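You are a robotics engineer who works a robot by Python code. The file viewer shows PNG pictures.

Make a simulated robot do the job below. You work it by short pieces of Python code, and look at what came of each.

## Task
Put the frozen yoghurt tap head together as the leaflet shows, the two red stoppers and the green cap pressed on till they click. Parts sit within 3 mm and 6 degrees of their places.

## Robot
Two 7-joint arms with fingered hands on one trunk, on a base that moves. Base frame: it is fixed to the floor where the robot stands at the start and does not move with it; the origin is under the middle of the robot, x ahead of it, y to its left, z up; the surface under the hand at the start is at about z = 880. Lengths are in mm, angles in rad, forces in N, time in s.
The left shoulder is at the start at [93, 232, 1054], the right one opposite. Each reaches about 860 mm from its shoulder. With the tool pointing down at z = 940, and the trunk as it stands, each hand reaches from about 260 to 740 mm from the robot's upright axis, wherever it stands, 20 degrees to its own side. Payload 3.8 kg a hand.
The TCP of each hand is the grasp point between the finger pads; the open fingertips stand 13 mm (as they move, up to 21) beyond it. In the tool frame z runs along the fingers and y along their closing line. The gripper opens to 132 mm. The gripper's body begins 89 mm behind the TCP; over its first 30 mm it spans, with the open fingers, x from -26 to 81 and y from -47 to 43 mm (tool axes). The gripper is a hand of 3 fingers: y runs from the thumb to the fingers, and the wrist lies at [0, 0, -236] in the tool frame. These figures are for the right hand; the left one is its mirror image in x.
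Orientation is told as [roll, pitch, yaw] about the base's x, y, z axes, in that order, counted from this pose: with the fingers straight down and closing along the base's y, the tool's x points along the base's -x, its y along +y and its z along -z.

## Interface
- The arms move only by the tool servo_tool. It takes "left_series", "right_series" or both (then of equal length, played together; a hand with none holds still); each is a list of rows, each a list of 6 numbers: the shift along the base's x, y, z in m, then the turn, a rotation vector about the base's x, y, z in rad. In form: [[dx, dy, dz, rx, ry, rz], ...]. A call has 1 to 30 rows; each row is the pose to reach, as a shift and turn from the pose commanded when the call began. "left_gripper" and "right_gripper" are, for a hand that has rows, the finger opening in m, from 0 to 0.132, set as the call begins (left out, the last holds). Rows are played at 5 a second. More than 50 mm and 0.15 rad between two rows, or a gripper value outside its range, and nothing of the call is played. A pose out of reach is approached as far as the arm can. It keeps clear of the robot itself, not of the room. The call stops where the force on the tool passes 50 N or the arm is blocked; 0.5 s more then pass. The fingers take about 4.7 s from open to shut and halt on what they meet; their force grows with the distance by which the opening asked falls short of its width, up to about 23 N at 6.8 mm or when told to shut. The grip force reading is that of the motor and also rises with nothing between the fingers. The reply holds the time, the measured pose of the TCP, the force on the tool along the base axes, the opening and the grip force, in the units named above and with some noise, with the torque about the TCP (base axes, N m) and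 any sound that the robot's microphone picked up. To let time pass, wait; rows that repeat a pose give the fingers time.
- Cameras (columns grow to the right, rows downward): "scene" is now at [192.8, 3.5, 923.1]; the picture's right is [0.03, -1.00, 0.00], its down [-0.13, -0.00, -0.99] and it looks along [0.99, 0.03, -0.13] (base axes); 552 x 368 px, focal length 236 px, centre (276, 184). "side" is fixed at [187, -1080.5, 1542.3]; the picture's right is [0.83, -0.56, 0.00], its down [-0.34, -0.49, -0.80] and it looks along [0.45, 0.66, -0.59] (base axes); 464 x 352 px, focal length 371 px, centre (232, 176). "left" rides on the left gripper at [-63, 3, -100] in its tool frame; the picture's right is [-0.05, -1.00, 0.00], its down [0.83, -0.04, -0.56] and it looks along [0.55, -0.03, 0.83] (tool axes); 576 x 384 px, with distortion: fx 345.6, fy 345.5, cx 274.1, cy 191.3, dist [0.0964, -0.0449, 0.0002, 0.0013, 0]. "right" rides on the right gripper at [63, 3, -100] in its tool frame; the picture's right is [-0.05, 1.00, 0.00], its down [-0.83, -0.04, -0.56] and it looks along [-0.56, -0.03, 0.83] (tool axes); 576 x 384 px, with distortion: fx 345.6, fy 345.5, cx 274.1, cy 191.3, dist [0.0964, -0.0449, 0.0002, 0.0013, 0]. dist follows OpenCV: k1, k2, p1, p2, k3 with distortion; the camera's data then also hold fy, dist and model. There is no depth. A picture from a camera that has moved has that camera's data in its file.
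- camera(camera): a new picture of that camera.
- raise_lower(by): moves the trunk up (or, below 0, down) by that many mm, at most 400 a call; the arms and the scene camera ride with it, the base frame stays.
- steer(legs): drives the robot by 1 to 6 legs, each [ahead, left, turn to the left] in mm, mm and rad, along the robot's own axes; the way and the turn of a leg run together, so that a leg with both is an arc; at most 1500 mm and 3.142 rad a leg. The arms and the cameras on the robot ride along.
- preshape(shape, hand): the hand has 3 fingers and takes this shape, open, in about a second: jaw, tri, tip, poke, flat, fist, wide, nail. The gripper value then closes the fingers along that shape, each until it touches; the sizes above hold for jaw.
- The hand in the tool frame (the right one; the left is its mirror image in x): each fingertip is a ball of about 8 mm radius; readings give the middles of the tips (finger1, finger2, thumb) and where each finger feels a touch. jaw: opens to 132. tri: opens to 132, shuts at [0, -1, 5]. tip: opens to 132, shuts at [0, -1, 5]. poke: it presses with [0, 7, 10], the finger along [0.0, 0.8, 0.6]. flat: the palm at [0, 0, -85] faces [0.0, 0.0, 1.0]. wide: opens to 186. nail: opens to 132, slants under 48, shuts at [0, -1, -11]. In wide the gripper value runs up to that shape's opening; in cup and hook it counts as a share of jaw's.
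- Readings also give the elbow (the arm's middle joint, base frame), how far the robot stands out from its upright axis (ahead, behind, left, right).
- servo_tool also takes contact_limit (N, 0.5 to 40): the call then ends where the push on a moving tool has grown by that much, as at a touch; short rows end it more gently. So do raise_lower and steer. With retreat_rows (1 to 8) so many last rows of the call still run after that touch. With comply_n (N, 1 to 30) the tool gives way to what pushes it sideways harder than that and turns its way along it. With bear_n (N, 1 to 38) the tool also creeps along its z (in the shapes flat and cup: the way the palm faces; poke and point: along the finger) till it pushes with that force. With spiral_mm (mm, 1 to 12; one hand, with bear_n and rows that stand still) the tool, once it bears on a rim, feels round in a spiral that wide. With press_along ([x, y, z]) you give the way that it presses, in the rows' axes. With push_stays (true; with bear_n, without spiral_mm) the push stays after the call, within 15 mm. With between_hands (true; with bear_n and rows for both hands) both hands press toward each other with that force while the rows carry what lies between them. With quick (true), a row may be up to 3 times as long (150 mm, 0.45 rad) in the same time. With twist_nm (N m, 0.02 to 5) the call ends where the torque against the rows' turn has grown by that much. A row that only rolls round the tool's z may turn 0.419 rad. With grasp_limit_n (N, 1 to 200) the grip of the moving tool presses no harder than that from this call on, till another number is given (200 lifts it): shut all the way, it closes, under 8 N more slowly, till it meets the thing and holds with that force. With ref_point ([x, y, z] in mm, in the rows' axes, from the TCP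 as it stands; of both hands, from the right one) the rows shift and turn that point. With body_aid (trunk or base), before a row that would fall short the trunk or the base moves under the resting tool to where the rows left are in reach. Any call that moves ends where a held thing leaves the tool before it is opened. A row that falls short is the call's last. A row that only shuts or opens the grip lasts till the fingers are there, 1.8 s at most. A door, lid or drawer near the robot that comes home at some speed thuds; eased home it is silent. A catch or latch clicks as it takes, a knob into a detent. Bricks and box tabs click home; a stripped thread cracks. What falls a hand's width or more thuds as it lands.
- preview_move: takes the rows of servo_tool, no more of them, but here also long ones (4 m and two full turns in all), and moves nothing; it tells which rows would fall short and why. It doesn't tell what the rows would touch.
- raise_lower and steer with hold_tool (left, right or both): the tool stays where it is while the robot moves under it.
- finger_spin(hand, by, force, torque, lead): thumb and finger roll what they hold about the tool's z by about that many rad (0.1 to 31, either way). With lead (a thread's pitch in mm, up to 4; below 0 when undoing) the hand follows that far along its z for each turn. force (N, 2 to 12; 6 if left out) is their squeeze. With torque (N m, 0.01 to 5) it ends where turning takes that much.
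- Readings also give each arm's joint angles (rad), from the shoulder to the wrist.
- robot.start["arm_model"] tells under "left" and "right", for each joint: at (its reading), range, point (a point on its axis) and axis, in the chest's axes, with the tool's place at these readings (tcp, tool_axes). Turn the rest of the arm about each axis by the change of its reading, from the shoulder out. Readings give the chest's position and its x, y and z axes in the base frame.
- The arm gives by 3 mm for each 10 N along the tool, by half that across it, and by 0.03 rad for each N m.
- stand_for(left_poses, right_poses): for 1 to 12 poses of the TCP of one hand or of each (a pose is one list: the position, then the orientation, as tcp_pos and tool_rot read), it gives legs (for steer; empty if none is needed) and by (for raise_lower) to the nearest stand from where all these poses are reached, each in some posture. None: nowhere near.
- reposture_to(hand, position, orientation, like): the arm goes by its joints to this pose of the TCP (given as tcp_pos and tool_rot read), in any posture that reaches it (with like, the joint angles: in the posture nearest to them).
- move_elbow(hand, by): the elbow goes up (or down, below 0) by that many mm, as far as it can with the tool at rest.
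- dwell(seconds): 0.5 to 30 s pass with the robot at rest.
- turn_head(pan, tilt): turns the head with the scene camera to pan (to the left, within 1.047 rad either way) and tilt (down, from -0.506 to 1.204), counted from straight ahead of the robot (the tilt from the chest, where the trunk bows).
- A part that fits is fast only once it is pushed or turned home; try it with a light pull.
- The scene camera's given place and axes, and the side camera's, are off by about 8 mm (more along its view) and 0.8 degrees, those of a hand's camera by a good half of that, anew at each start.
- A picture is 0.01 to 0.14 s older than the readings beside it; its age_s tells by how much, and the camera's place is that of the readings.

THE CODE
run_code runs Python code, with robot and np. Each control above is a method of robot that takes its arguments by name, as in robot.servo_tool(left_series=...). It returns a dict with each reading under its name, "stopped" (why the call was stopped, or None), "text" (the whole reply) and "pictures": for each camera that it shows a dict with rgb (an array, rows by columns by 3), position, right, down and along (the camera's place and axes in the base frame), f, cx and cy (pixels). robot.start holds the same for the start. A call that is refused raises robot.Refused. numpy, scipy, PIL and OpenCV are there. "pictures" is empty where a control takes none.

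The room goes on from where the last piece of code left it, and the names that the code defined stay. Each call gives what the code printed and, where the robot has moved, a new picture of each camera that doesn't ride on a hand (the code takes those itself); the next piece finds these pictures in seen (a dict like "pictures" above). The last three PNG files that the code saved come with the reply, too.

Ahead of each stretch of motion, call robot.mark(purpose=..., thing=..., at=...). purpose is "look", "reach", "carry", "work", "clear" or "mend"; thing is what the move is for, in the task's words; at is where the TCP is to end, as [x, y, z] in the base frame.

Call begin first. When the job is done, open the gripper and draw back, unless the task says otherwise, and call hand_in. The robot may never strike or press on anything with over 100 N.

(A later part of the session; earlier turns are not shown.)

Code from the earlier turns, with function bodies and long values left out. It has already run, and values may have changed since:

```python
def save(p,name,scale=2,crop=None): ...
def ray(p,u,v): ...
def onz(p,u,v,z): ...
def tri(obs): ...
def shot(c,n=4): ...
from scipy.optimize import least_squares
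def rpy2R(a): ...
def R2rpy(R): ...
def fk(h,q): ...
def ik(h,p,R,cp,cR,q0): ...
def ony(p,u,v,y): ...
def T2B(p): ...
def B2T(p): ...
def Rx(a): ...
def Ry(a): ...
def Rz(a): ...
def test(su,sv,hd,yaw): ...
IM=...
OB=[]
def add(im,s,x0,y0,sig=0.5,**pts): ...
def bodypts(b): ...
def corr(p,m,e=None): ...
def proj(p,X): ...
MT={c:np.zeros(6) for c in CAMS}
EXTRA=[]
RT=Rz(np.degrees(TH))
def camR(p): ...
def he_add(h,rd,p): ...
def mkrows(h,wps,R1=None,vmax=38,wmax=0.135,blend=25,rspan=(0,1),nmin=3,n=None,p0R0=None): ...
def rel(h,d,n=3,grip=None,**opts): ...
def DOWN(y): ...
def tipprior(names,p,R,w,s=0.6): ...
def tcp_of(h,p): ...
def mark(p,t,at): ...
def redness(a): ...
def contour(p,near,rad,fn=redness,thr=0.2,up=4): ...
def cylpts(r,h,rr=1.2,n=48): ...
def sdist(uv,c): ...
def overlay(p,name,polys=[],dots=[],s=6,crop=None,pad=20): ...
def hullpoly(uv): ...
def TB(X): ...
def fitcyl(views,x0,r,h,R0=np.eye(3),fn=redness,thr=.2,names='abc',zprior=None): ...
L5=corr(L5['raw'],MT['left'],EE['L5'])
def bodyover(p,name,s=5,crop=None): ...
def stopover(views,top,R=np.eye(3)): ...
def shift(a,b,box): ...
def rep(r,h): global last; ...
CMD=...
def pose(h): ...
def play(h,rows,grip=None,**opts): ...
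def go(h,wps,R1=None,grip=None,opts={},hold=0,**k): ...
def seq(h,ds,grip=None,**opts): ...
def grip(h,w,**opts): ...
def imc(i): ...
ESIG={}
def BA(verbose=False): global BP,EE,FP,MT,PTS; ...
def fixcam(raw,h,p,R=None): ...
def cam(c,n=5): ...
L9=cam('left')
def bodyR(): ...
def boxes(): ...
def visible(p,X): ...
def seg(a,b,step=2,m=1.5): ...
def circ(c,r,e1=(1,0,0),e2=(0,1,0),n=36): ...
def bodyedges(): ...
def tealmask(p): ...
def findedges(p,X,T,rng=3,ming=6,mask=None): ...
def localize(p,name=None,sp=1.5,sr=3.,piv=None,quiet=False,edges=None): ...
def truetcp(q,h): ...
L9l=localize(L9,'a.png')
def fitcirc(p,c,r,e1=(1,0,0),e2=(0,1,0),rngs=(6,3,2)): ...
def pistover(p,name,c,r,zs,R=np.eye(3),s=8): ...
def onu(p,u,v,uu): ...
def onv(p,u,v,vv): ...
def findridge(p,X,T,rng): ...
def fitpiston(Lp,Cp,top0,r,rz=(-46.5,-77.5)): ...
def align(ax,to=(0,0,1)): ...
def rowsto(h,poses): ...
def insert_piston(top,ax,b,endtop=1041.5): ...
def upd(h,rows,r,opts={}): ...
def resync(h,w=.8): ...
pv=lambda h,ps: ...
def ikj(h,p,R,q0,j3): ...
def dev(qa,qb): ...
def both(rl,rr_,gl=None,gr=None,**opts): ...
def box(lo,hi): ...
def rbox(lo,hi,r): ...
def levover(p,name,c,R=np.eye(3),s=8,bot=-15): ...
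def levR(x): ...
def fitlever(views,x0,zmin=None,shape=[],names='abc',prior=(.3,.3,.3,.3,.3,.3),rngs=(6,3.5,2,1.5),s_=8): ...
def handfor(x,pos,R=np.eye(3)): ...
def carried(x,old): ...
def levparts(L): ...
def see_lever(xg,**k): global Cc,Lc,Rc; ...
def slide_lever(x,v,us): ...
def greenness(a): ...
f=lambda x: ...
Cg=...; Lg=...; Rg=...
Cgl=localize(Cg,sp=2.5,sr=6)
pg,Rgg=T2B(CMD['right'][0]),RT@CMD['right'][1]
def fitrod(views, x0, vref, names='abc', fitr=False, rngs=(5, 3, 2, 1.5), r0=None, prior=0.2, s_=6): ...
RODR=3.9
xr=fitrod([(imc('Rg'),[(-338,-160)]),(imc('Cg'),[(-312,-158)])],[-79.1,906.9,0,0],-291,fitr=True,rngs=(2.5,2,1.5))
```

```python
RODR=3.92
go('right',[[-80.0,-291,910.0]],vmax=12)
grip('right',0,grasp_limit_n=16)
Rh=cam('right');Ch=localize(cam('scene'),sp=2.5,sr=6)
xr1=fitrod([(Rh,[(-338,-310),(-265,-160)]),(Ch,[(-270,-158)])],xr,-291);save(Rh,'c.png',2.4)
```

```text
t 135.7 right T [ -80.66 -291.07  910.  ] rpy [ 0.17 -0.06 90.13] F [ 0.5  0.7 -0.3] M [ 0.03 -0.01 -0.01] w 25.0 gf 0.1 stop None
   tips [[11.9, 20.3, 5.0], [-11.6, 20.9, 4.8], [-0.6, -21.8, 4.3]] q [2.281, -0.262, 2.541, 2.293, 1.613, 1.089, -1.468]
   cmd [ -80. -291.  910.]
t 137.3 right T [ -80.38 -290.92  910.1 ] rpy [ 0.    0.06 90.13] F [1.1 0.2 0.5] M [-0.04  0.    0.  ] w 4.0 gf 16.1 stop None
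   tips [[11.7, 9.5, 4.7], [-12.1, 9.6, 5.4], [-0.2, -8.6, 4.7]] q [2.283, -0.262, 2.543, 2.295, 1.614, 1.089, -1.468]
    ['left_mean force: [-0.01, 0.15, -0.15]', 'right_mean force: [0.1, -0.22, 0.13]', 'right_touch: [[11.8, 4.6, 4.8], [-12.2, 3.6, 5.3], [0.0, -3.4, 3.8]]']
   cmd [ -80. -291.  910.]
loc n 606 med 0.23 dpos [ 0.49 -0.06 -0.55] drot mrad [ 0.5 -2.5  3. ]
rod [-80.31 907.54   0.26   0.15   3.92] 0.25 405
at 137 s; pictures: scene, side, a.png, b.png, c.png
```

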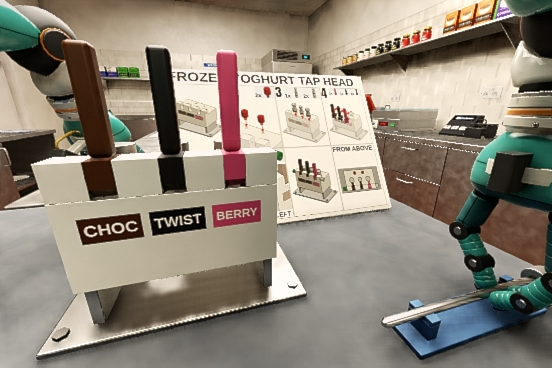

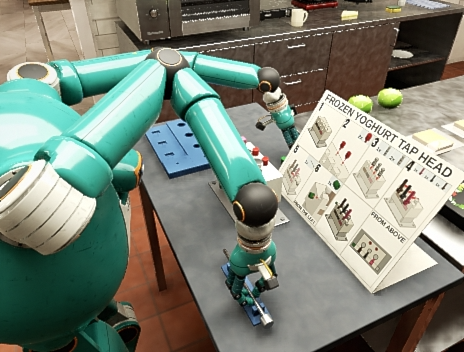

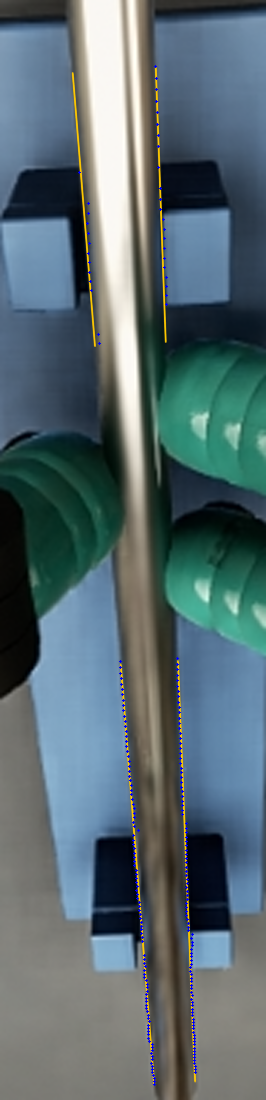

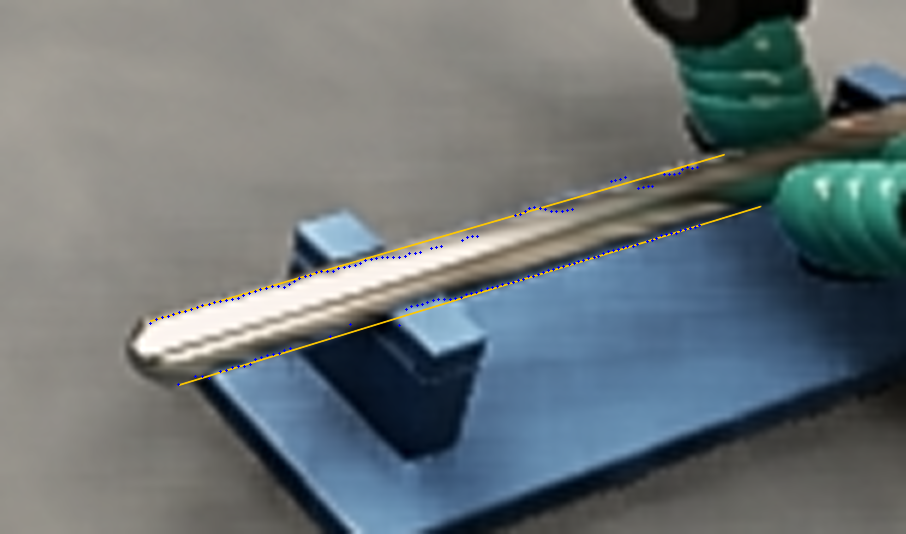

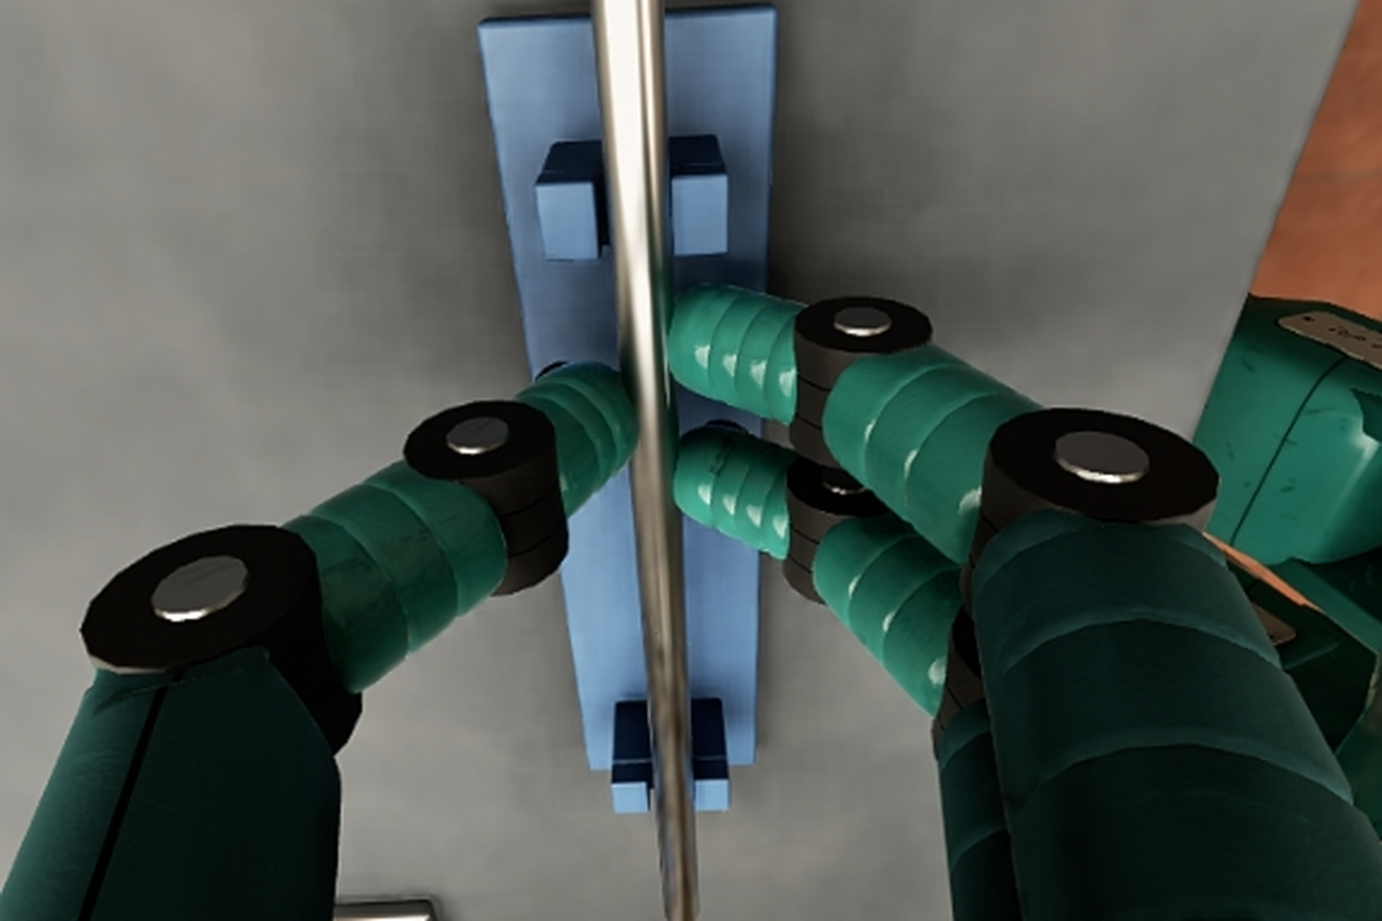

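```python
HOLE=np.array([14.1,1025.5])
def rodhand(x,vref,dv,roll=0,tgt=None):
    tgt=HOLE if tgt is None else tgt
    p0,R0=pose('right');ax=np.array([x[2]/100,1,x[3]/100]);ax/=np.linalg.norm(ax)
    d=np.array([0.0018,1,0]);d/=np.linalg.norm(d)
    dR=Ry(roll)@align(ax,d);v=vref+dv
    return np.array([tgt[0]+0.0018*(v+88),v,tgt[1]])+dR@(p0-[x[0],vref,x[1]]),dR@R0
p,R=rodhand(xr1,-291,58,20);print(p)
rows=mkrows('right',[[-80,-291,1010],p],R,blend=[80],rspan=(.2,.95),vmax=28)
t=robot.preview_move(right_series=rows)['text'];print(t)
if t.startswith('every'):
    mark("carry","pivot rod",[p[0],-113,p[2]])
    play('right',rows)
    Rh=localize(cam('right'));Ch=localize(cam('scene'),sp=2.5,sr=6)
    xr2=fitrod([(Rh,[(-280,-252),(-207,-103)]),(Ch,[(-205,-101)])],[14,1025.5,0,0],-233,rngs=(8,5,3,2,1.5));save(Rh,'c.png',2.4)
```

```text
[  14.976 -232.996 1027.706]
every row is in reach
right fingertips at the last pose, as now bent (base frame): [[565.0, -692.0, 1027.0], [569.0, -668.0, 1027.0], [585.0, -683.0, 1021.0]]
t 139.6 right T [  13.63 -232.6  1027.7 ] rpy [20.05  0.34 90.07] F [ 0.1  0.1 -1.6] M [ 0.02 -0.02 -0.02] w 3.8 gf 15.6 stop None
   tips [[11.7, 9.5, 4.7], [-12.1, 9.6, 5.4], [-0.2, -8.6, 4.7]] q [2.304, -0.211, 2.365, 1.6, 0.997, 1.6, -0.759]
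    ['right_touch: [[11.4, 4.1, 5.6], [-10.8, 4.5, 4.8], [-0.2, -2.6, 4.1]]']
   cmd [  14.98 -233.   1027.71]
loc n 56 med 0.17 dpos [-1.29 -0.75  0.25] drot mrad [-0.5  0.5  0.9]
loc n 598 med 0.24 dpos [ 0.36 -0.04 -0.64] drot mrad [ 0.5 -2.9  3.2]
rod [  12.21 1026.39   -0.86   -4.42    3.92] 0.51 370
at 140 s; pictures: scene, side, a.png, b.png, c.png
```

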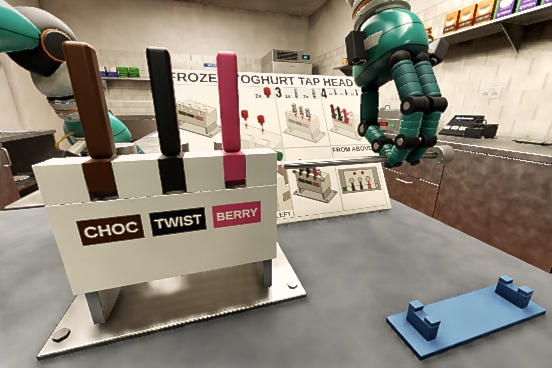

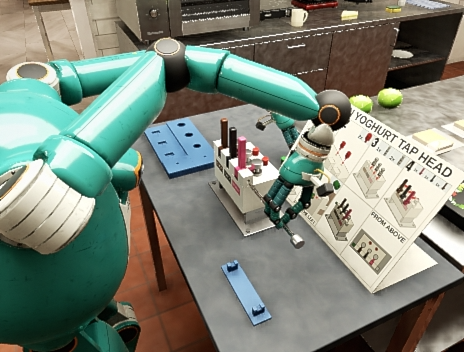

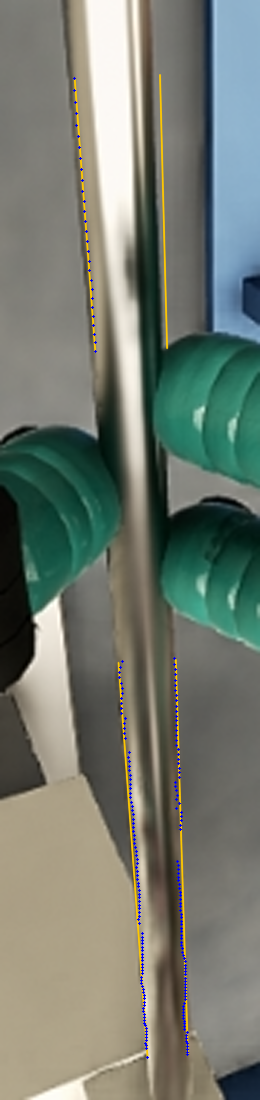

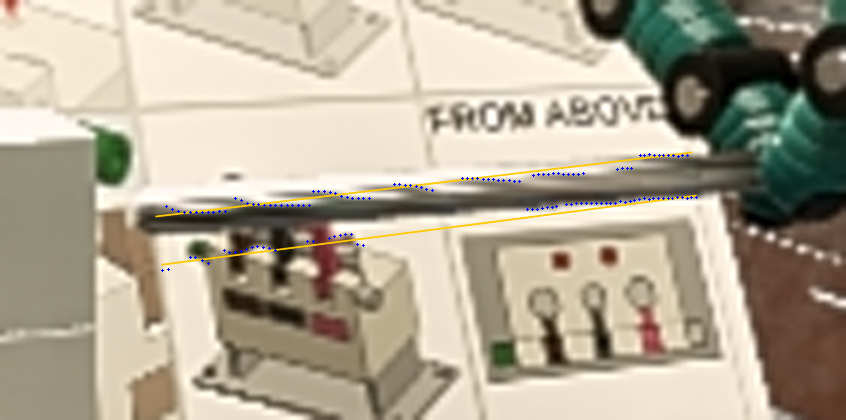

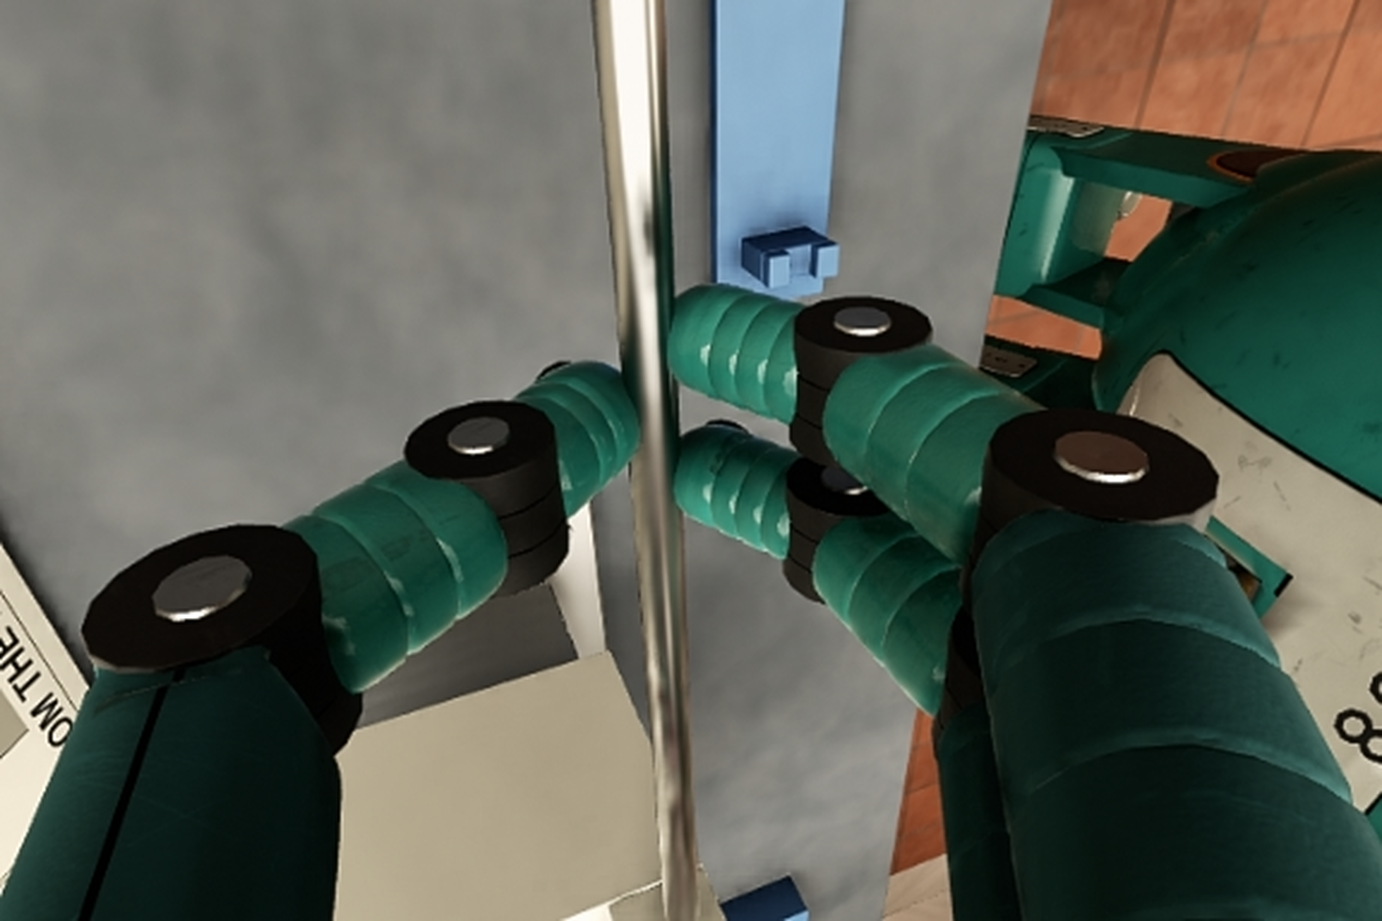

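```python
def fitrod(views,x0,vref,names='abc',rngs=(3,2,1.5),prior=.2,s_=6,crops=None):
    def model(x):
        out=[];c=T2B([x[0],vref,x[1]]);ax=RT@np.array([x[2]/100,1,x[3]/100]);a=ax/np.linalg.norm(ax);r=RODR
        for p,spans in views:
            d=c-p['position'];d-=a*(d@a);D=np.linalg.norm(d);d/=D;s=np.cross(a,d)
            for v0,v1,sgs in spans:
                for sg in sgs:
                    o=r*(sg*s*np.sqrt(1-(r/D)**2)-d*r/D);vs=np.arange(v0,v1,1.)
                    out.append((p,c+o+np.outer(vs-vref,ax),np.tile(a,(len(vs),1))))
        return out
    x=np.array(x0,float);x00=x.copy();mk={id(p):tealmask(p) for p,_ in views}
    for rng in rngs:
        ms=[findedges(p,X,T,rng,ming=4) for p,X,T in model(x)]
        f=lambda x:np.concatenate([((proj(p,X)-c)*n).sum(1)[ok] for (p,X,T),(c,n,ok) in zip(model(x),ms)]+[(x-x00)*prior])
        s=least_squares(f,x,loss='cauchy',f_scale=rng/4);x=s.x
    for i,((P_,_),nm) in enumerate(zip(views,names)):
        ex=[proj(P_,circ(PTS['eh7'],4.4,RT[:,0],(0,0,1))[0]),proj(P_,[PTS[k] for k in('ef7','eF7','eB7','eb7')])]
        overlay(P_,nm+'.png',[proj(p,X) for p,X,T in model(x) if p is P_]+ex,[c[ok] for (p,X,T),(c,n,ok) in zip(model(x),ms) if p is P_],s=s_,pad=15,crop=crops[i] if crops else None)
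    print('rod',x.round(2),np.median(np.abs(s.fun)).round(2),len(s.fun));return x
Xb,Tb=bodyedges()
E=[seg(PTS['ef7'],PTS['eb7'],1),seg(PTS['tFR'],PTS['bFR'],1.5),seg(PTS['ef7'],PTS['eF7'],1),seg(PTS['eb7'],PTS['eB7'],1)]+[seg(PTS[a],PTS[b],1) for a,b in[('cA','cB'),('cC','cD')]]
Rh0=cam('right',8);Rh=localize(Rh0,'c.png',edges=(np.concatenate([Xb]+[e[0] for e in E]),np.concatenate([Tb]+[e[1] for e in E])))
tp=truetcp(Rh,'right');print(tp[0],np.degrees(R2rpy(tp[1])))
xr2=fitrod([(Rh,[(-207,-103,(1,-1))]),(Ch,[(-205,-101,(1,))])],[12.9,1025.7,0,0],-233,s_=10,crops=[(215,280,320,384),None])
print('tip',xr2[:2]+xr2[2:]*1.36)
```

```text
loc n 136 med 0.15 dpos [-1.45 -0.02 -0.71] drot mrad [-0.1  0.4  0.9]
[  13.434 -233.049 1027.007] [20.024  0.067 90.124]
rod [  11.92 1024.96    0.64    0.07] 0.36 284
tip [  12.793 1025.055]
at 140 s; pictures: c.png, a.png, b.png
```

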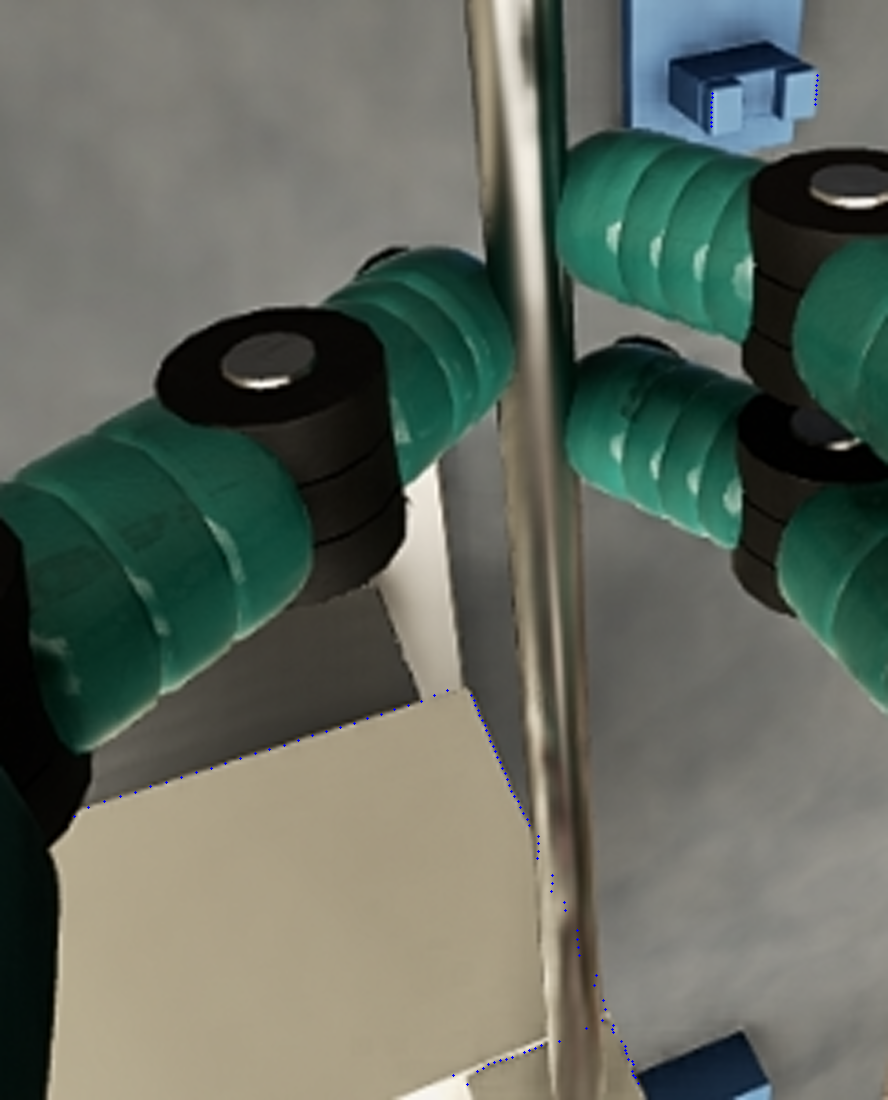

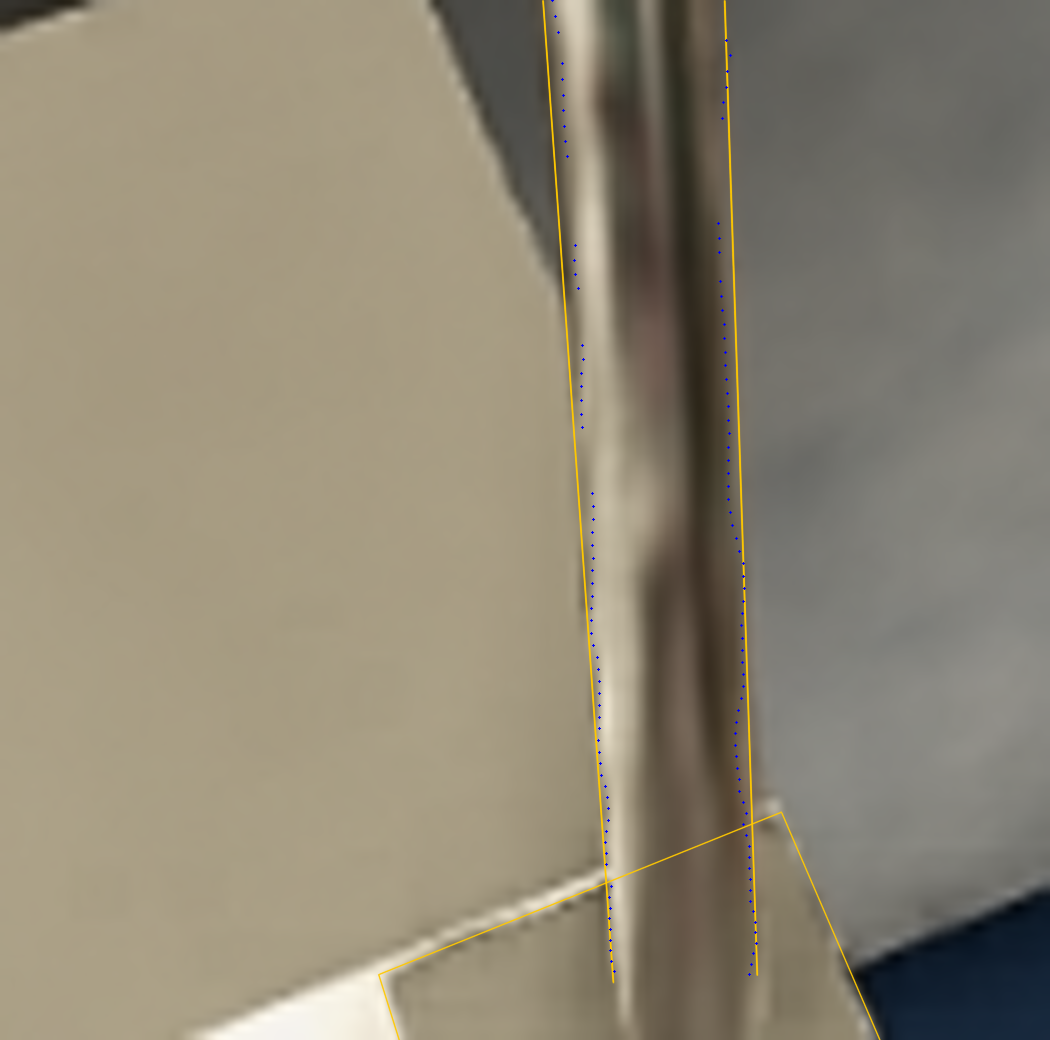

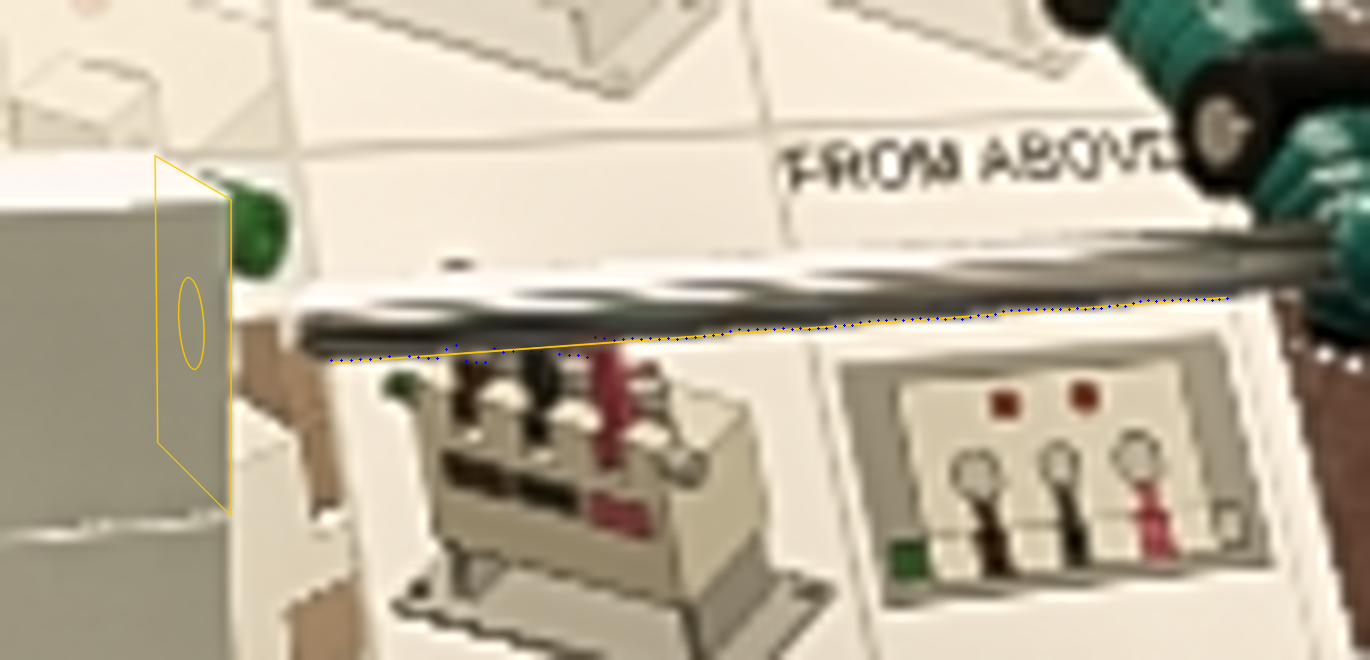

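```python
HOLE=np.array([14.05,1025.45]);xr2=np.array([12.2,1024.93,0.25,0.07])
mark("work","pivot rod",[16.5,-113,1028])
ps=[rodhand(xr2,-233,dv) for dv in (2,4,6,8,10,12.5,15.5,19,22,24)]
play('right',rowsto('right',ps),contact_limit=3.5)
def see_rod(xg,vref,vt,**k):
    global Rh,Ch
    Rh=localize(cam('right',6),edges=(np.concatenate([Xb]+[e[0] for e in E]),np.concatenate([Tb]+[e[1] for e in E])));Ch=localize(cam('scene'),sp=2.5,sr=6,quiet=True)
    tp=truetcp(Rh,'right');print(tp[0],np.degrees(R2rpy(tp[1])))
    return fitrod([(Rh,[(vref+26,vt,(1,-1))]),(Ch,[(vref+28,min(vt,-97),(1,))])],xg,vref,s_=8,**k)
xr3=see_rod([13.85,1025.45,.18,0],-209,-95,crops=[(200,230,340,384),None])
```

```text
t 142.0 right T [  16.14 -209.2  1028.8 ] rpy [19.88  0.23 90.18] F [ 0.5  0.1 -1. ] M [-0.01 -0.    0.03] w 3.9 gf 15.9 stop None
   tips [[11.7, 9.5, 4.7], [-12.1, 9.6, 5.4], [-0.2, -8.6, 4.7]] q [2.32, -0.251, 2.377, 1.583, 1.019, 1.625, -0.712]
    ['right_touch: [[10.9, 4.4, 5.2], [-12.2, 4.3, 4.9], [0.1, -4.0, 3.8]]']
   cmd [  16.61 -208.99 1028.23]
loc n 182 med 0.25 dpos [ 0.06 -1.24  0.68] drot mrad [ 1.1 -2.7  2.3]
[  16.784 -210.199 1028.888] [19.847  0.042 90.244]
rod [  15.15 1025.32   -0.49    0.43] 0.24 238
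at 142 s; pictures: scene, side, a.png, b.png
```

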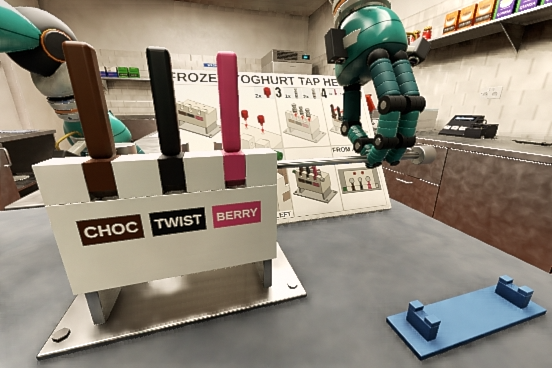

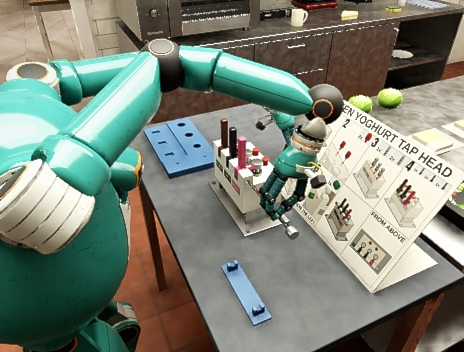

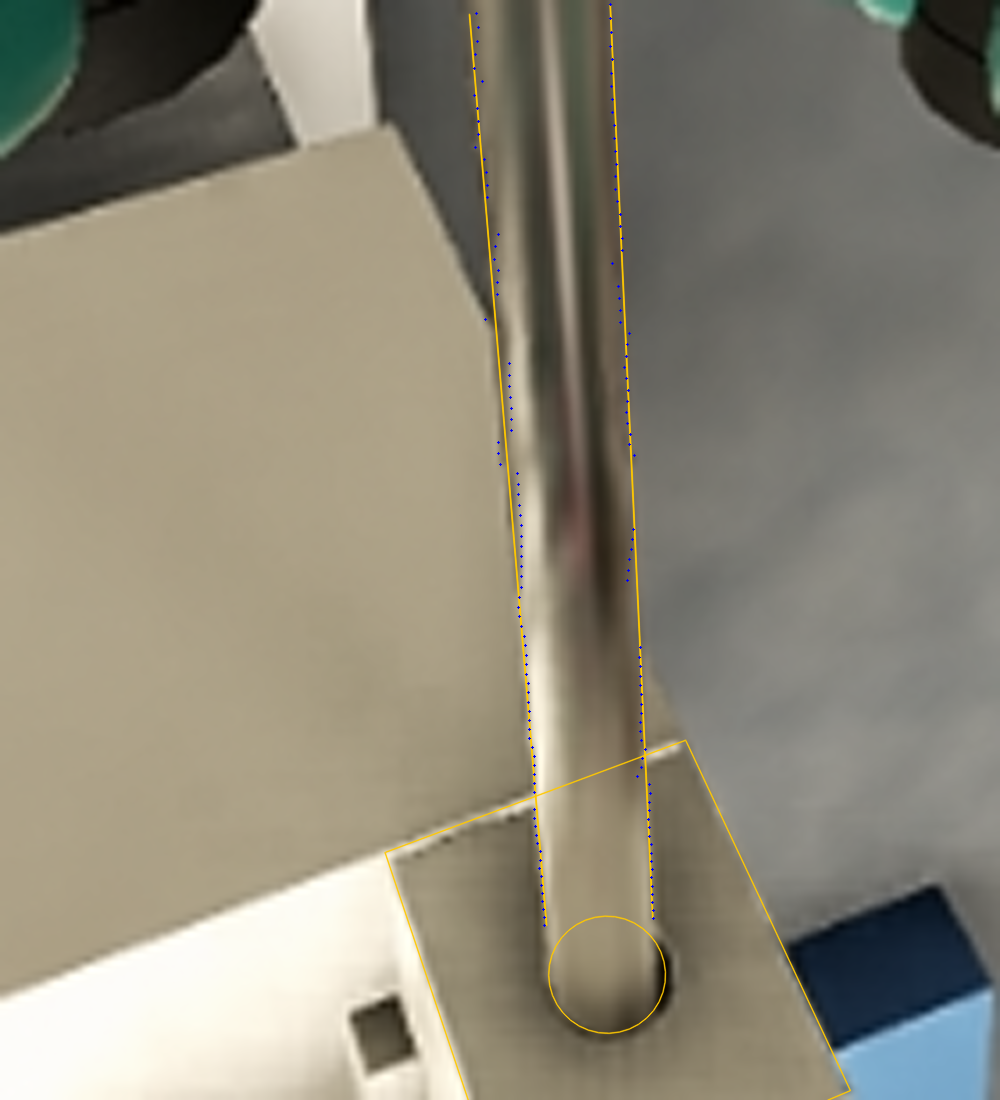

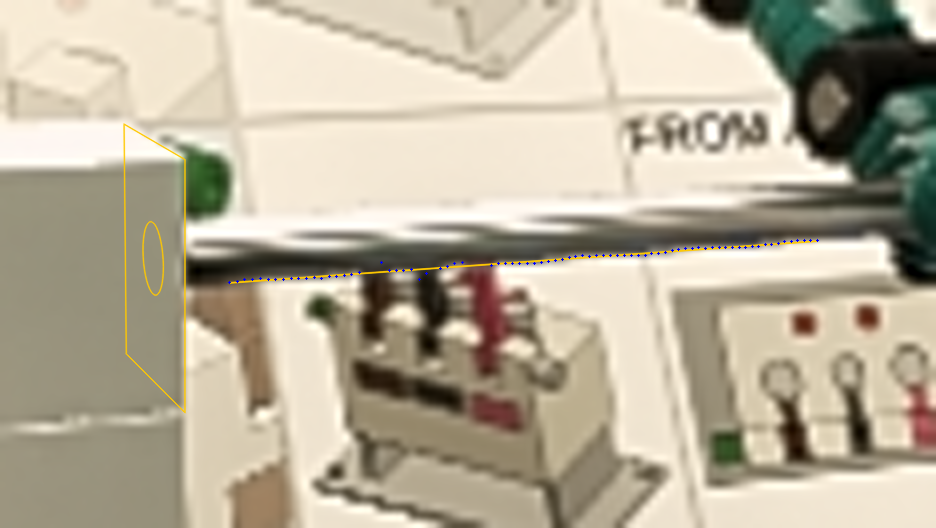

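```python
xr3=np.array([14.8,1025.5,-0.1,0.2])
ps=[rodhand(xr3,-209,dv) for dv in np.r_[2,5,np.linspace(9,92,19),95,96.5]]
play('right',rowsto('right',ps),contact_limit=5)
Rh=cam('right');save(Rh,'a.png',2.4);Ch=localize(cam('scene'),sp=2.5,sr=6);save(Ch,'b.png',4,(20,20,380,260));save(cam('left'),'c.png',1.5)
```

```text
t 147.1 right T [  16.19 -111.65 1028.6 ] rpy [19.88  0.23 90.18] F [ 0.2 -0.7 -0.5] M [0.01 0.01 0.06] w 3.9 gf 15.7 stop None
   tips [[11.7, 9.5, 4.7], [-12.1, 9.6, 5.4], [0.9, -10.0, 4.3]] q [2.395, -0.407, 2.45, 1.508, 1.114, 1.71, -0.501]
    ['right_touch: [[11.0, 4.0, 4.7], [-11.6, 3.3, 4.6], [-0.1, -3.0, 4.0]]']
   cmd [  15.81 -112.49 1028.18]
loc n 611 med 0.22 dpos [ 0.4  -0.09 -0.64] drot mrad [ 0.5 -3.4  3.3]
at 147 s; pictures: scene, side, a.png, b.png, c.png
```

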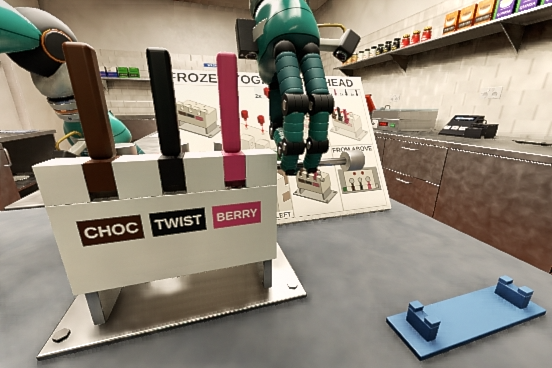

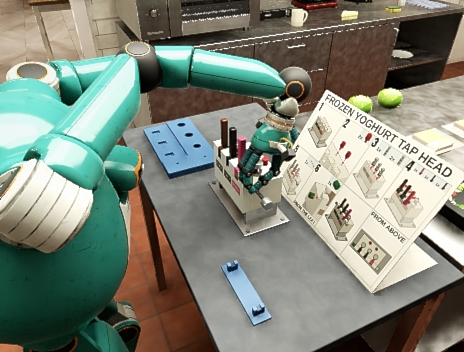

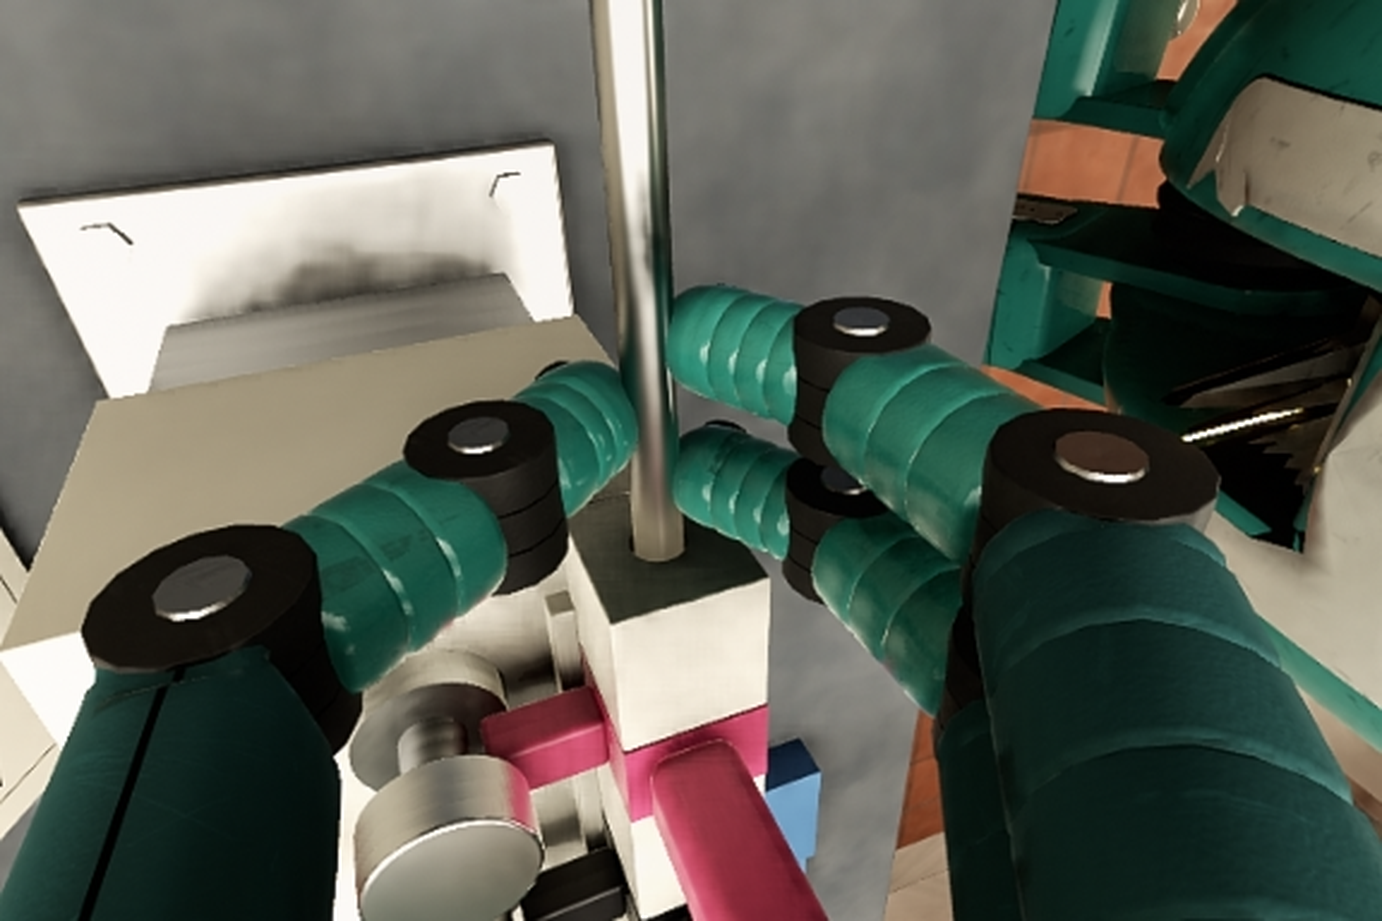

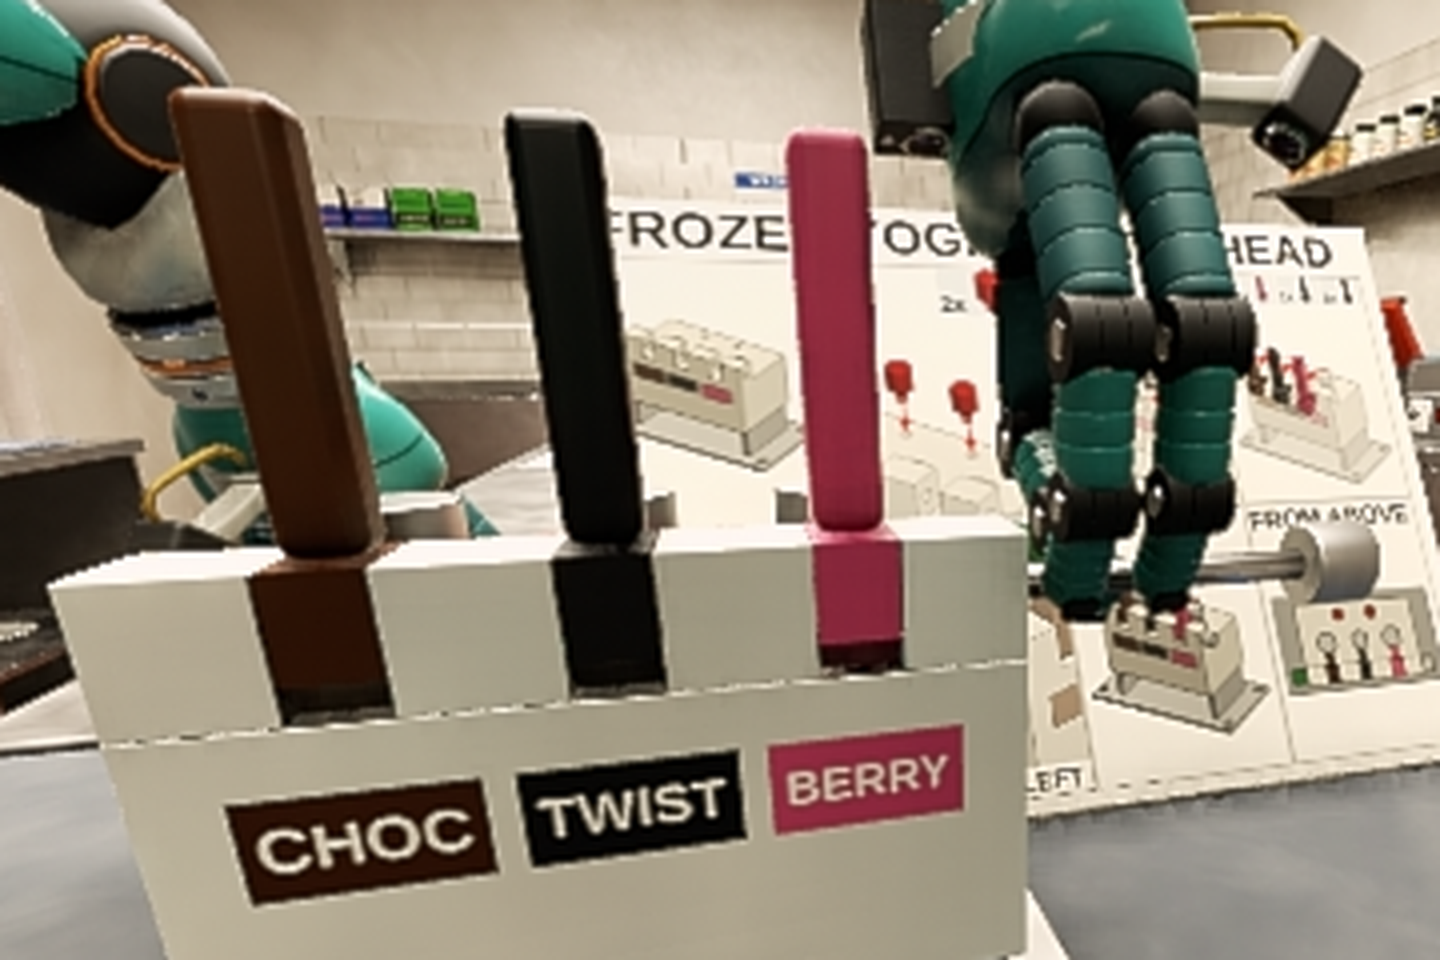

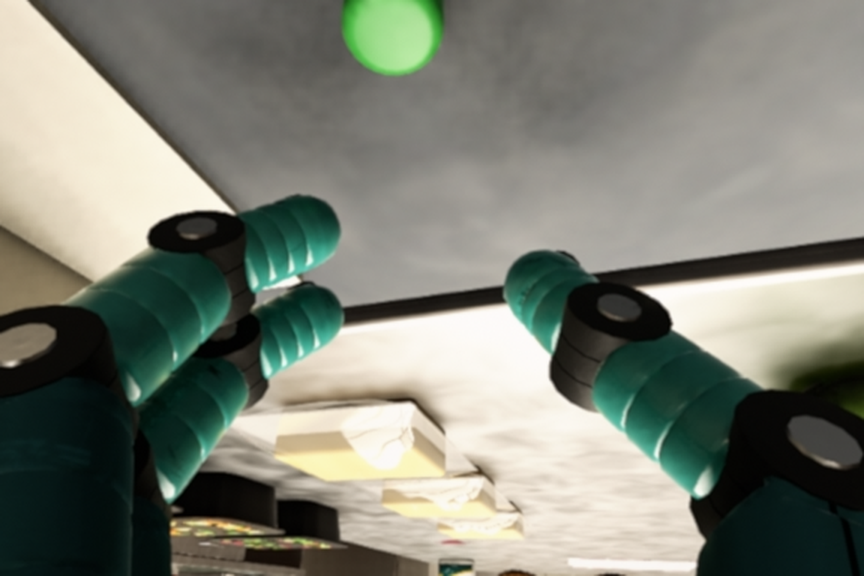

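```python
print(onu(Ch,20+1379/4,20+560/4,4.5),onu(Ch,20+1317/4,20+562/4,4.5))
grip('right',32)
R=CMD['right'][1];f2=np.array([-12,23.5,5.]);c=CMD['right'][0]
def pushpose(vface): return np.array([13.95,vface-8,1025.3])-R@f2
ps=pushpose(-190);print(ps)
mark("work","pivot rod",pushpose(-109.5))
go('right',[[c[0],-220,c[2]],[ps[0],-218,ps[2]],ps],blend=[10,6],vmax=24)
Ch=localize(cam('scene'),sp=2.5,sr=6);save(Ch,'b.png',7,(260,100,440,210));save(cam('right'),'a.png',2.4)
```

```text
[   4.5   -184.059 1027.258] [   4.5   -165.662 1027.873]
t 148.5 right T [  16.03 -111.88 1029.  ] rpy [20.    0.34 90.07] F [0.4 0.5 0.4] M [ 0.01 -0.01  0.04] w 30.6 gf 0.0 stop None
   tips [[12.3, 24.2, 5.2], [-11.9, 23.9, 5.0], [0.1, -24.9, 4.4]] q [2.396, -0.405, 2.449, 1.508, 1.112, 1.71, -0.501]
    ['left_mean force: [-0.08, -0.19, -0.2]', 'right_mean force: [0.07, 0.07, -0.22]']
   cmd [  15.81 -112.49 1028.18]
[  37.733 -210.033 1022.006]
t 150.5 right T [  36.8  -209.82 1022.5 ] rpy [20.    0.34 90.07] F [ 0.1 -0.3 -0.7] M [-0.03 -0.02  0.03] w 30.6 gf 0.1 stop None
   tips [[12.3, 24.2, 5.2], [-11.9, 23.9, 5.0], [0.1, -24.9, 4.4]] q [2.279, -0.211, 2.379, 1.485, 1.018, 1.63, -0.661]
   cmd [  37.73 -210.03 1022.01]
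loc n 600 med 0.22 dpos [ 0.5  -0.1  -0.54] drot mrad [ 0.7 -2.5  3.3]
at 151 s; pictures: scene, side, b.png, a.png
```

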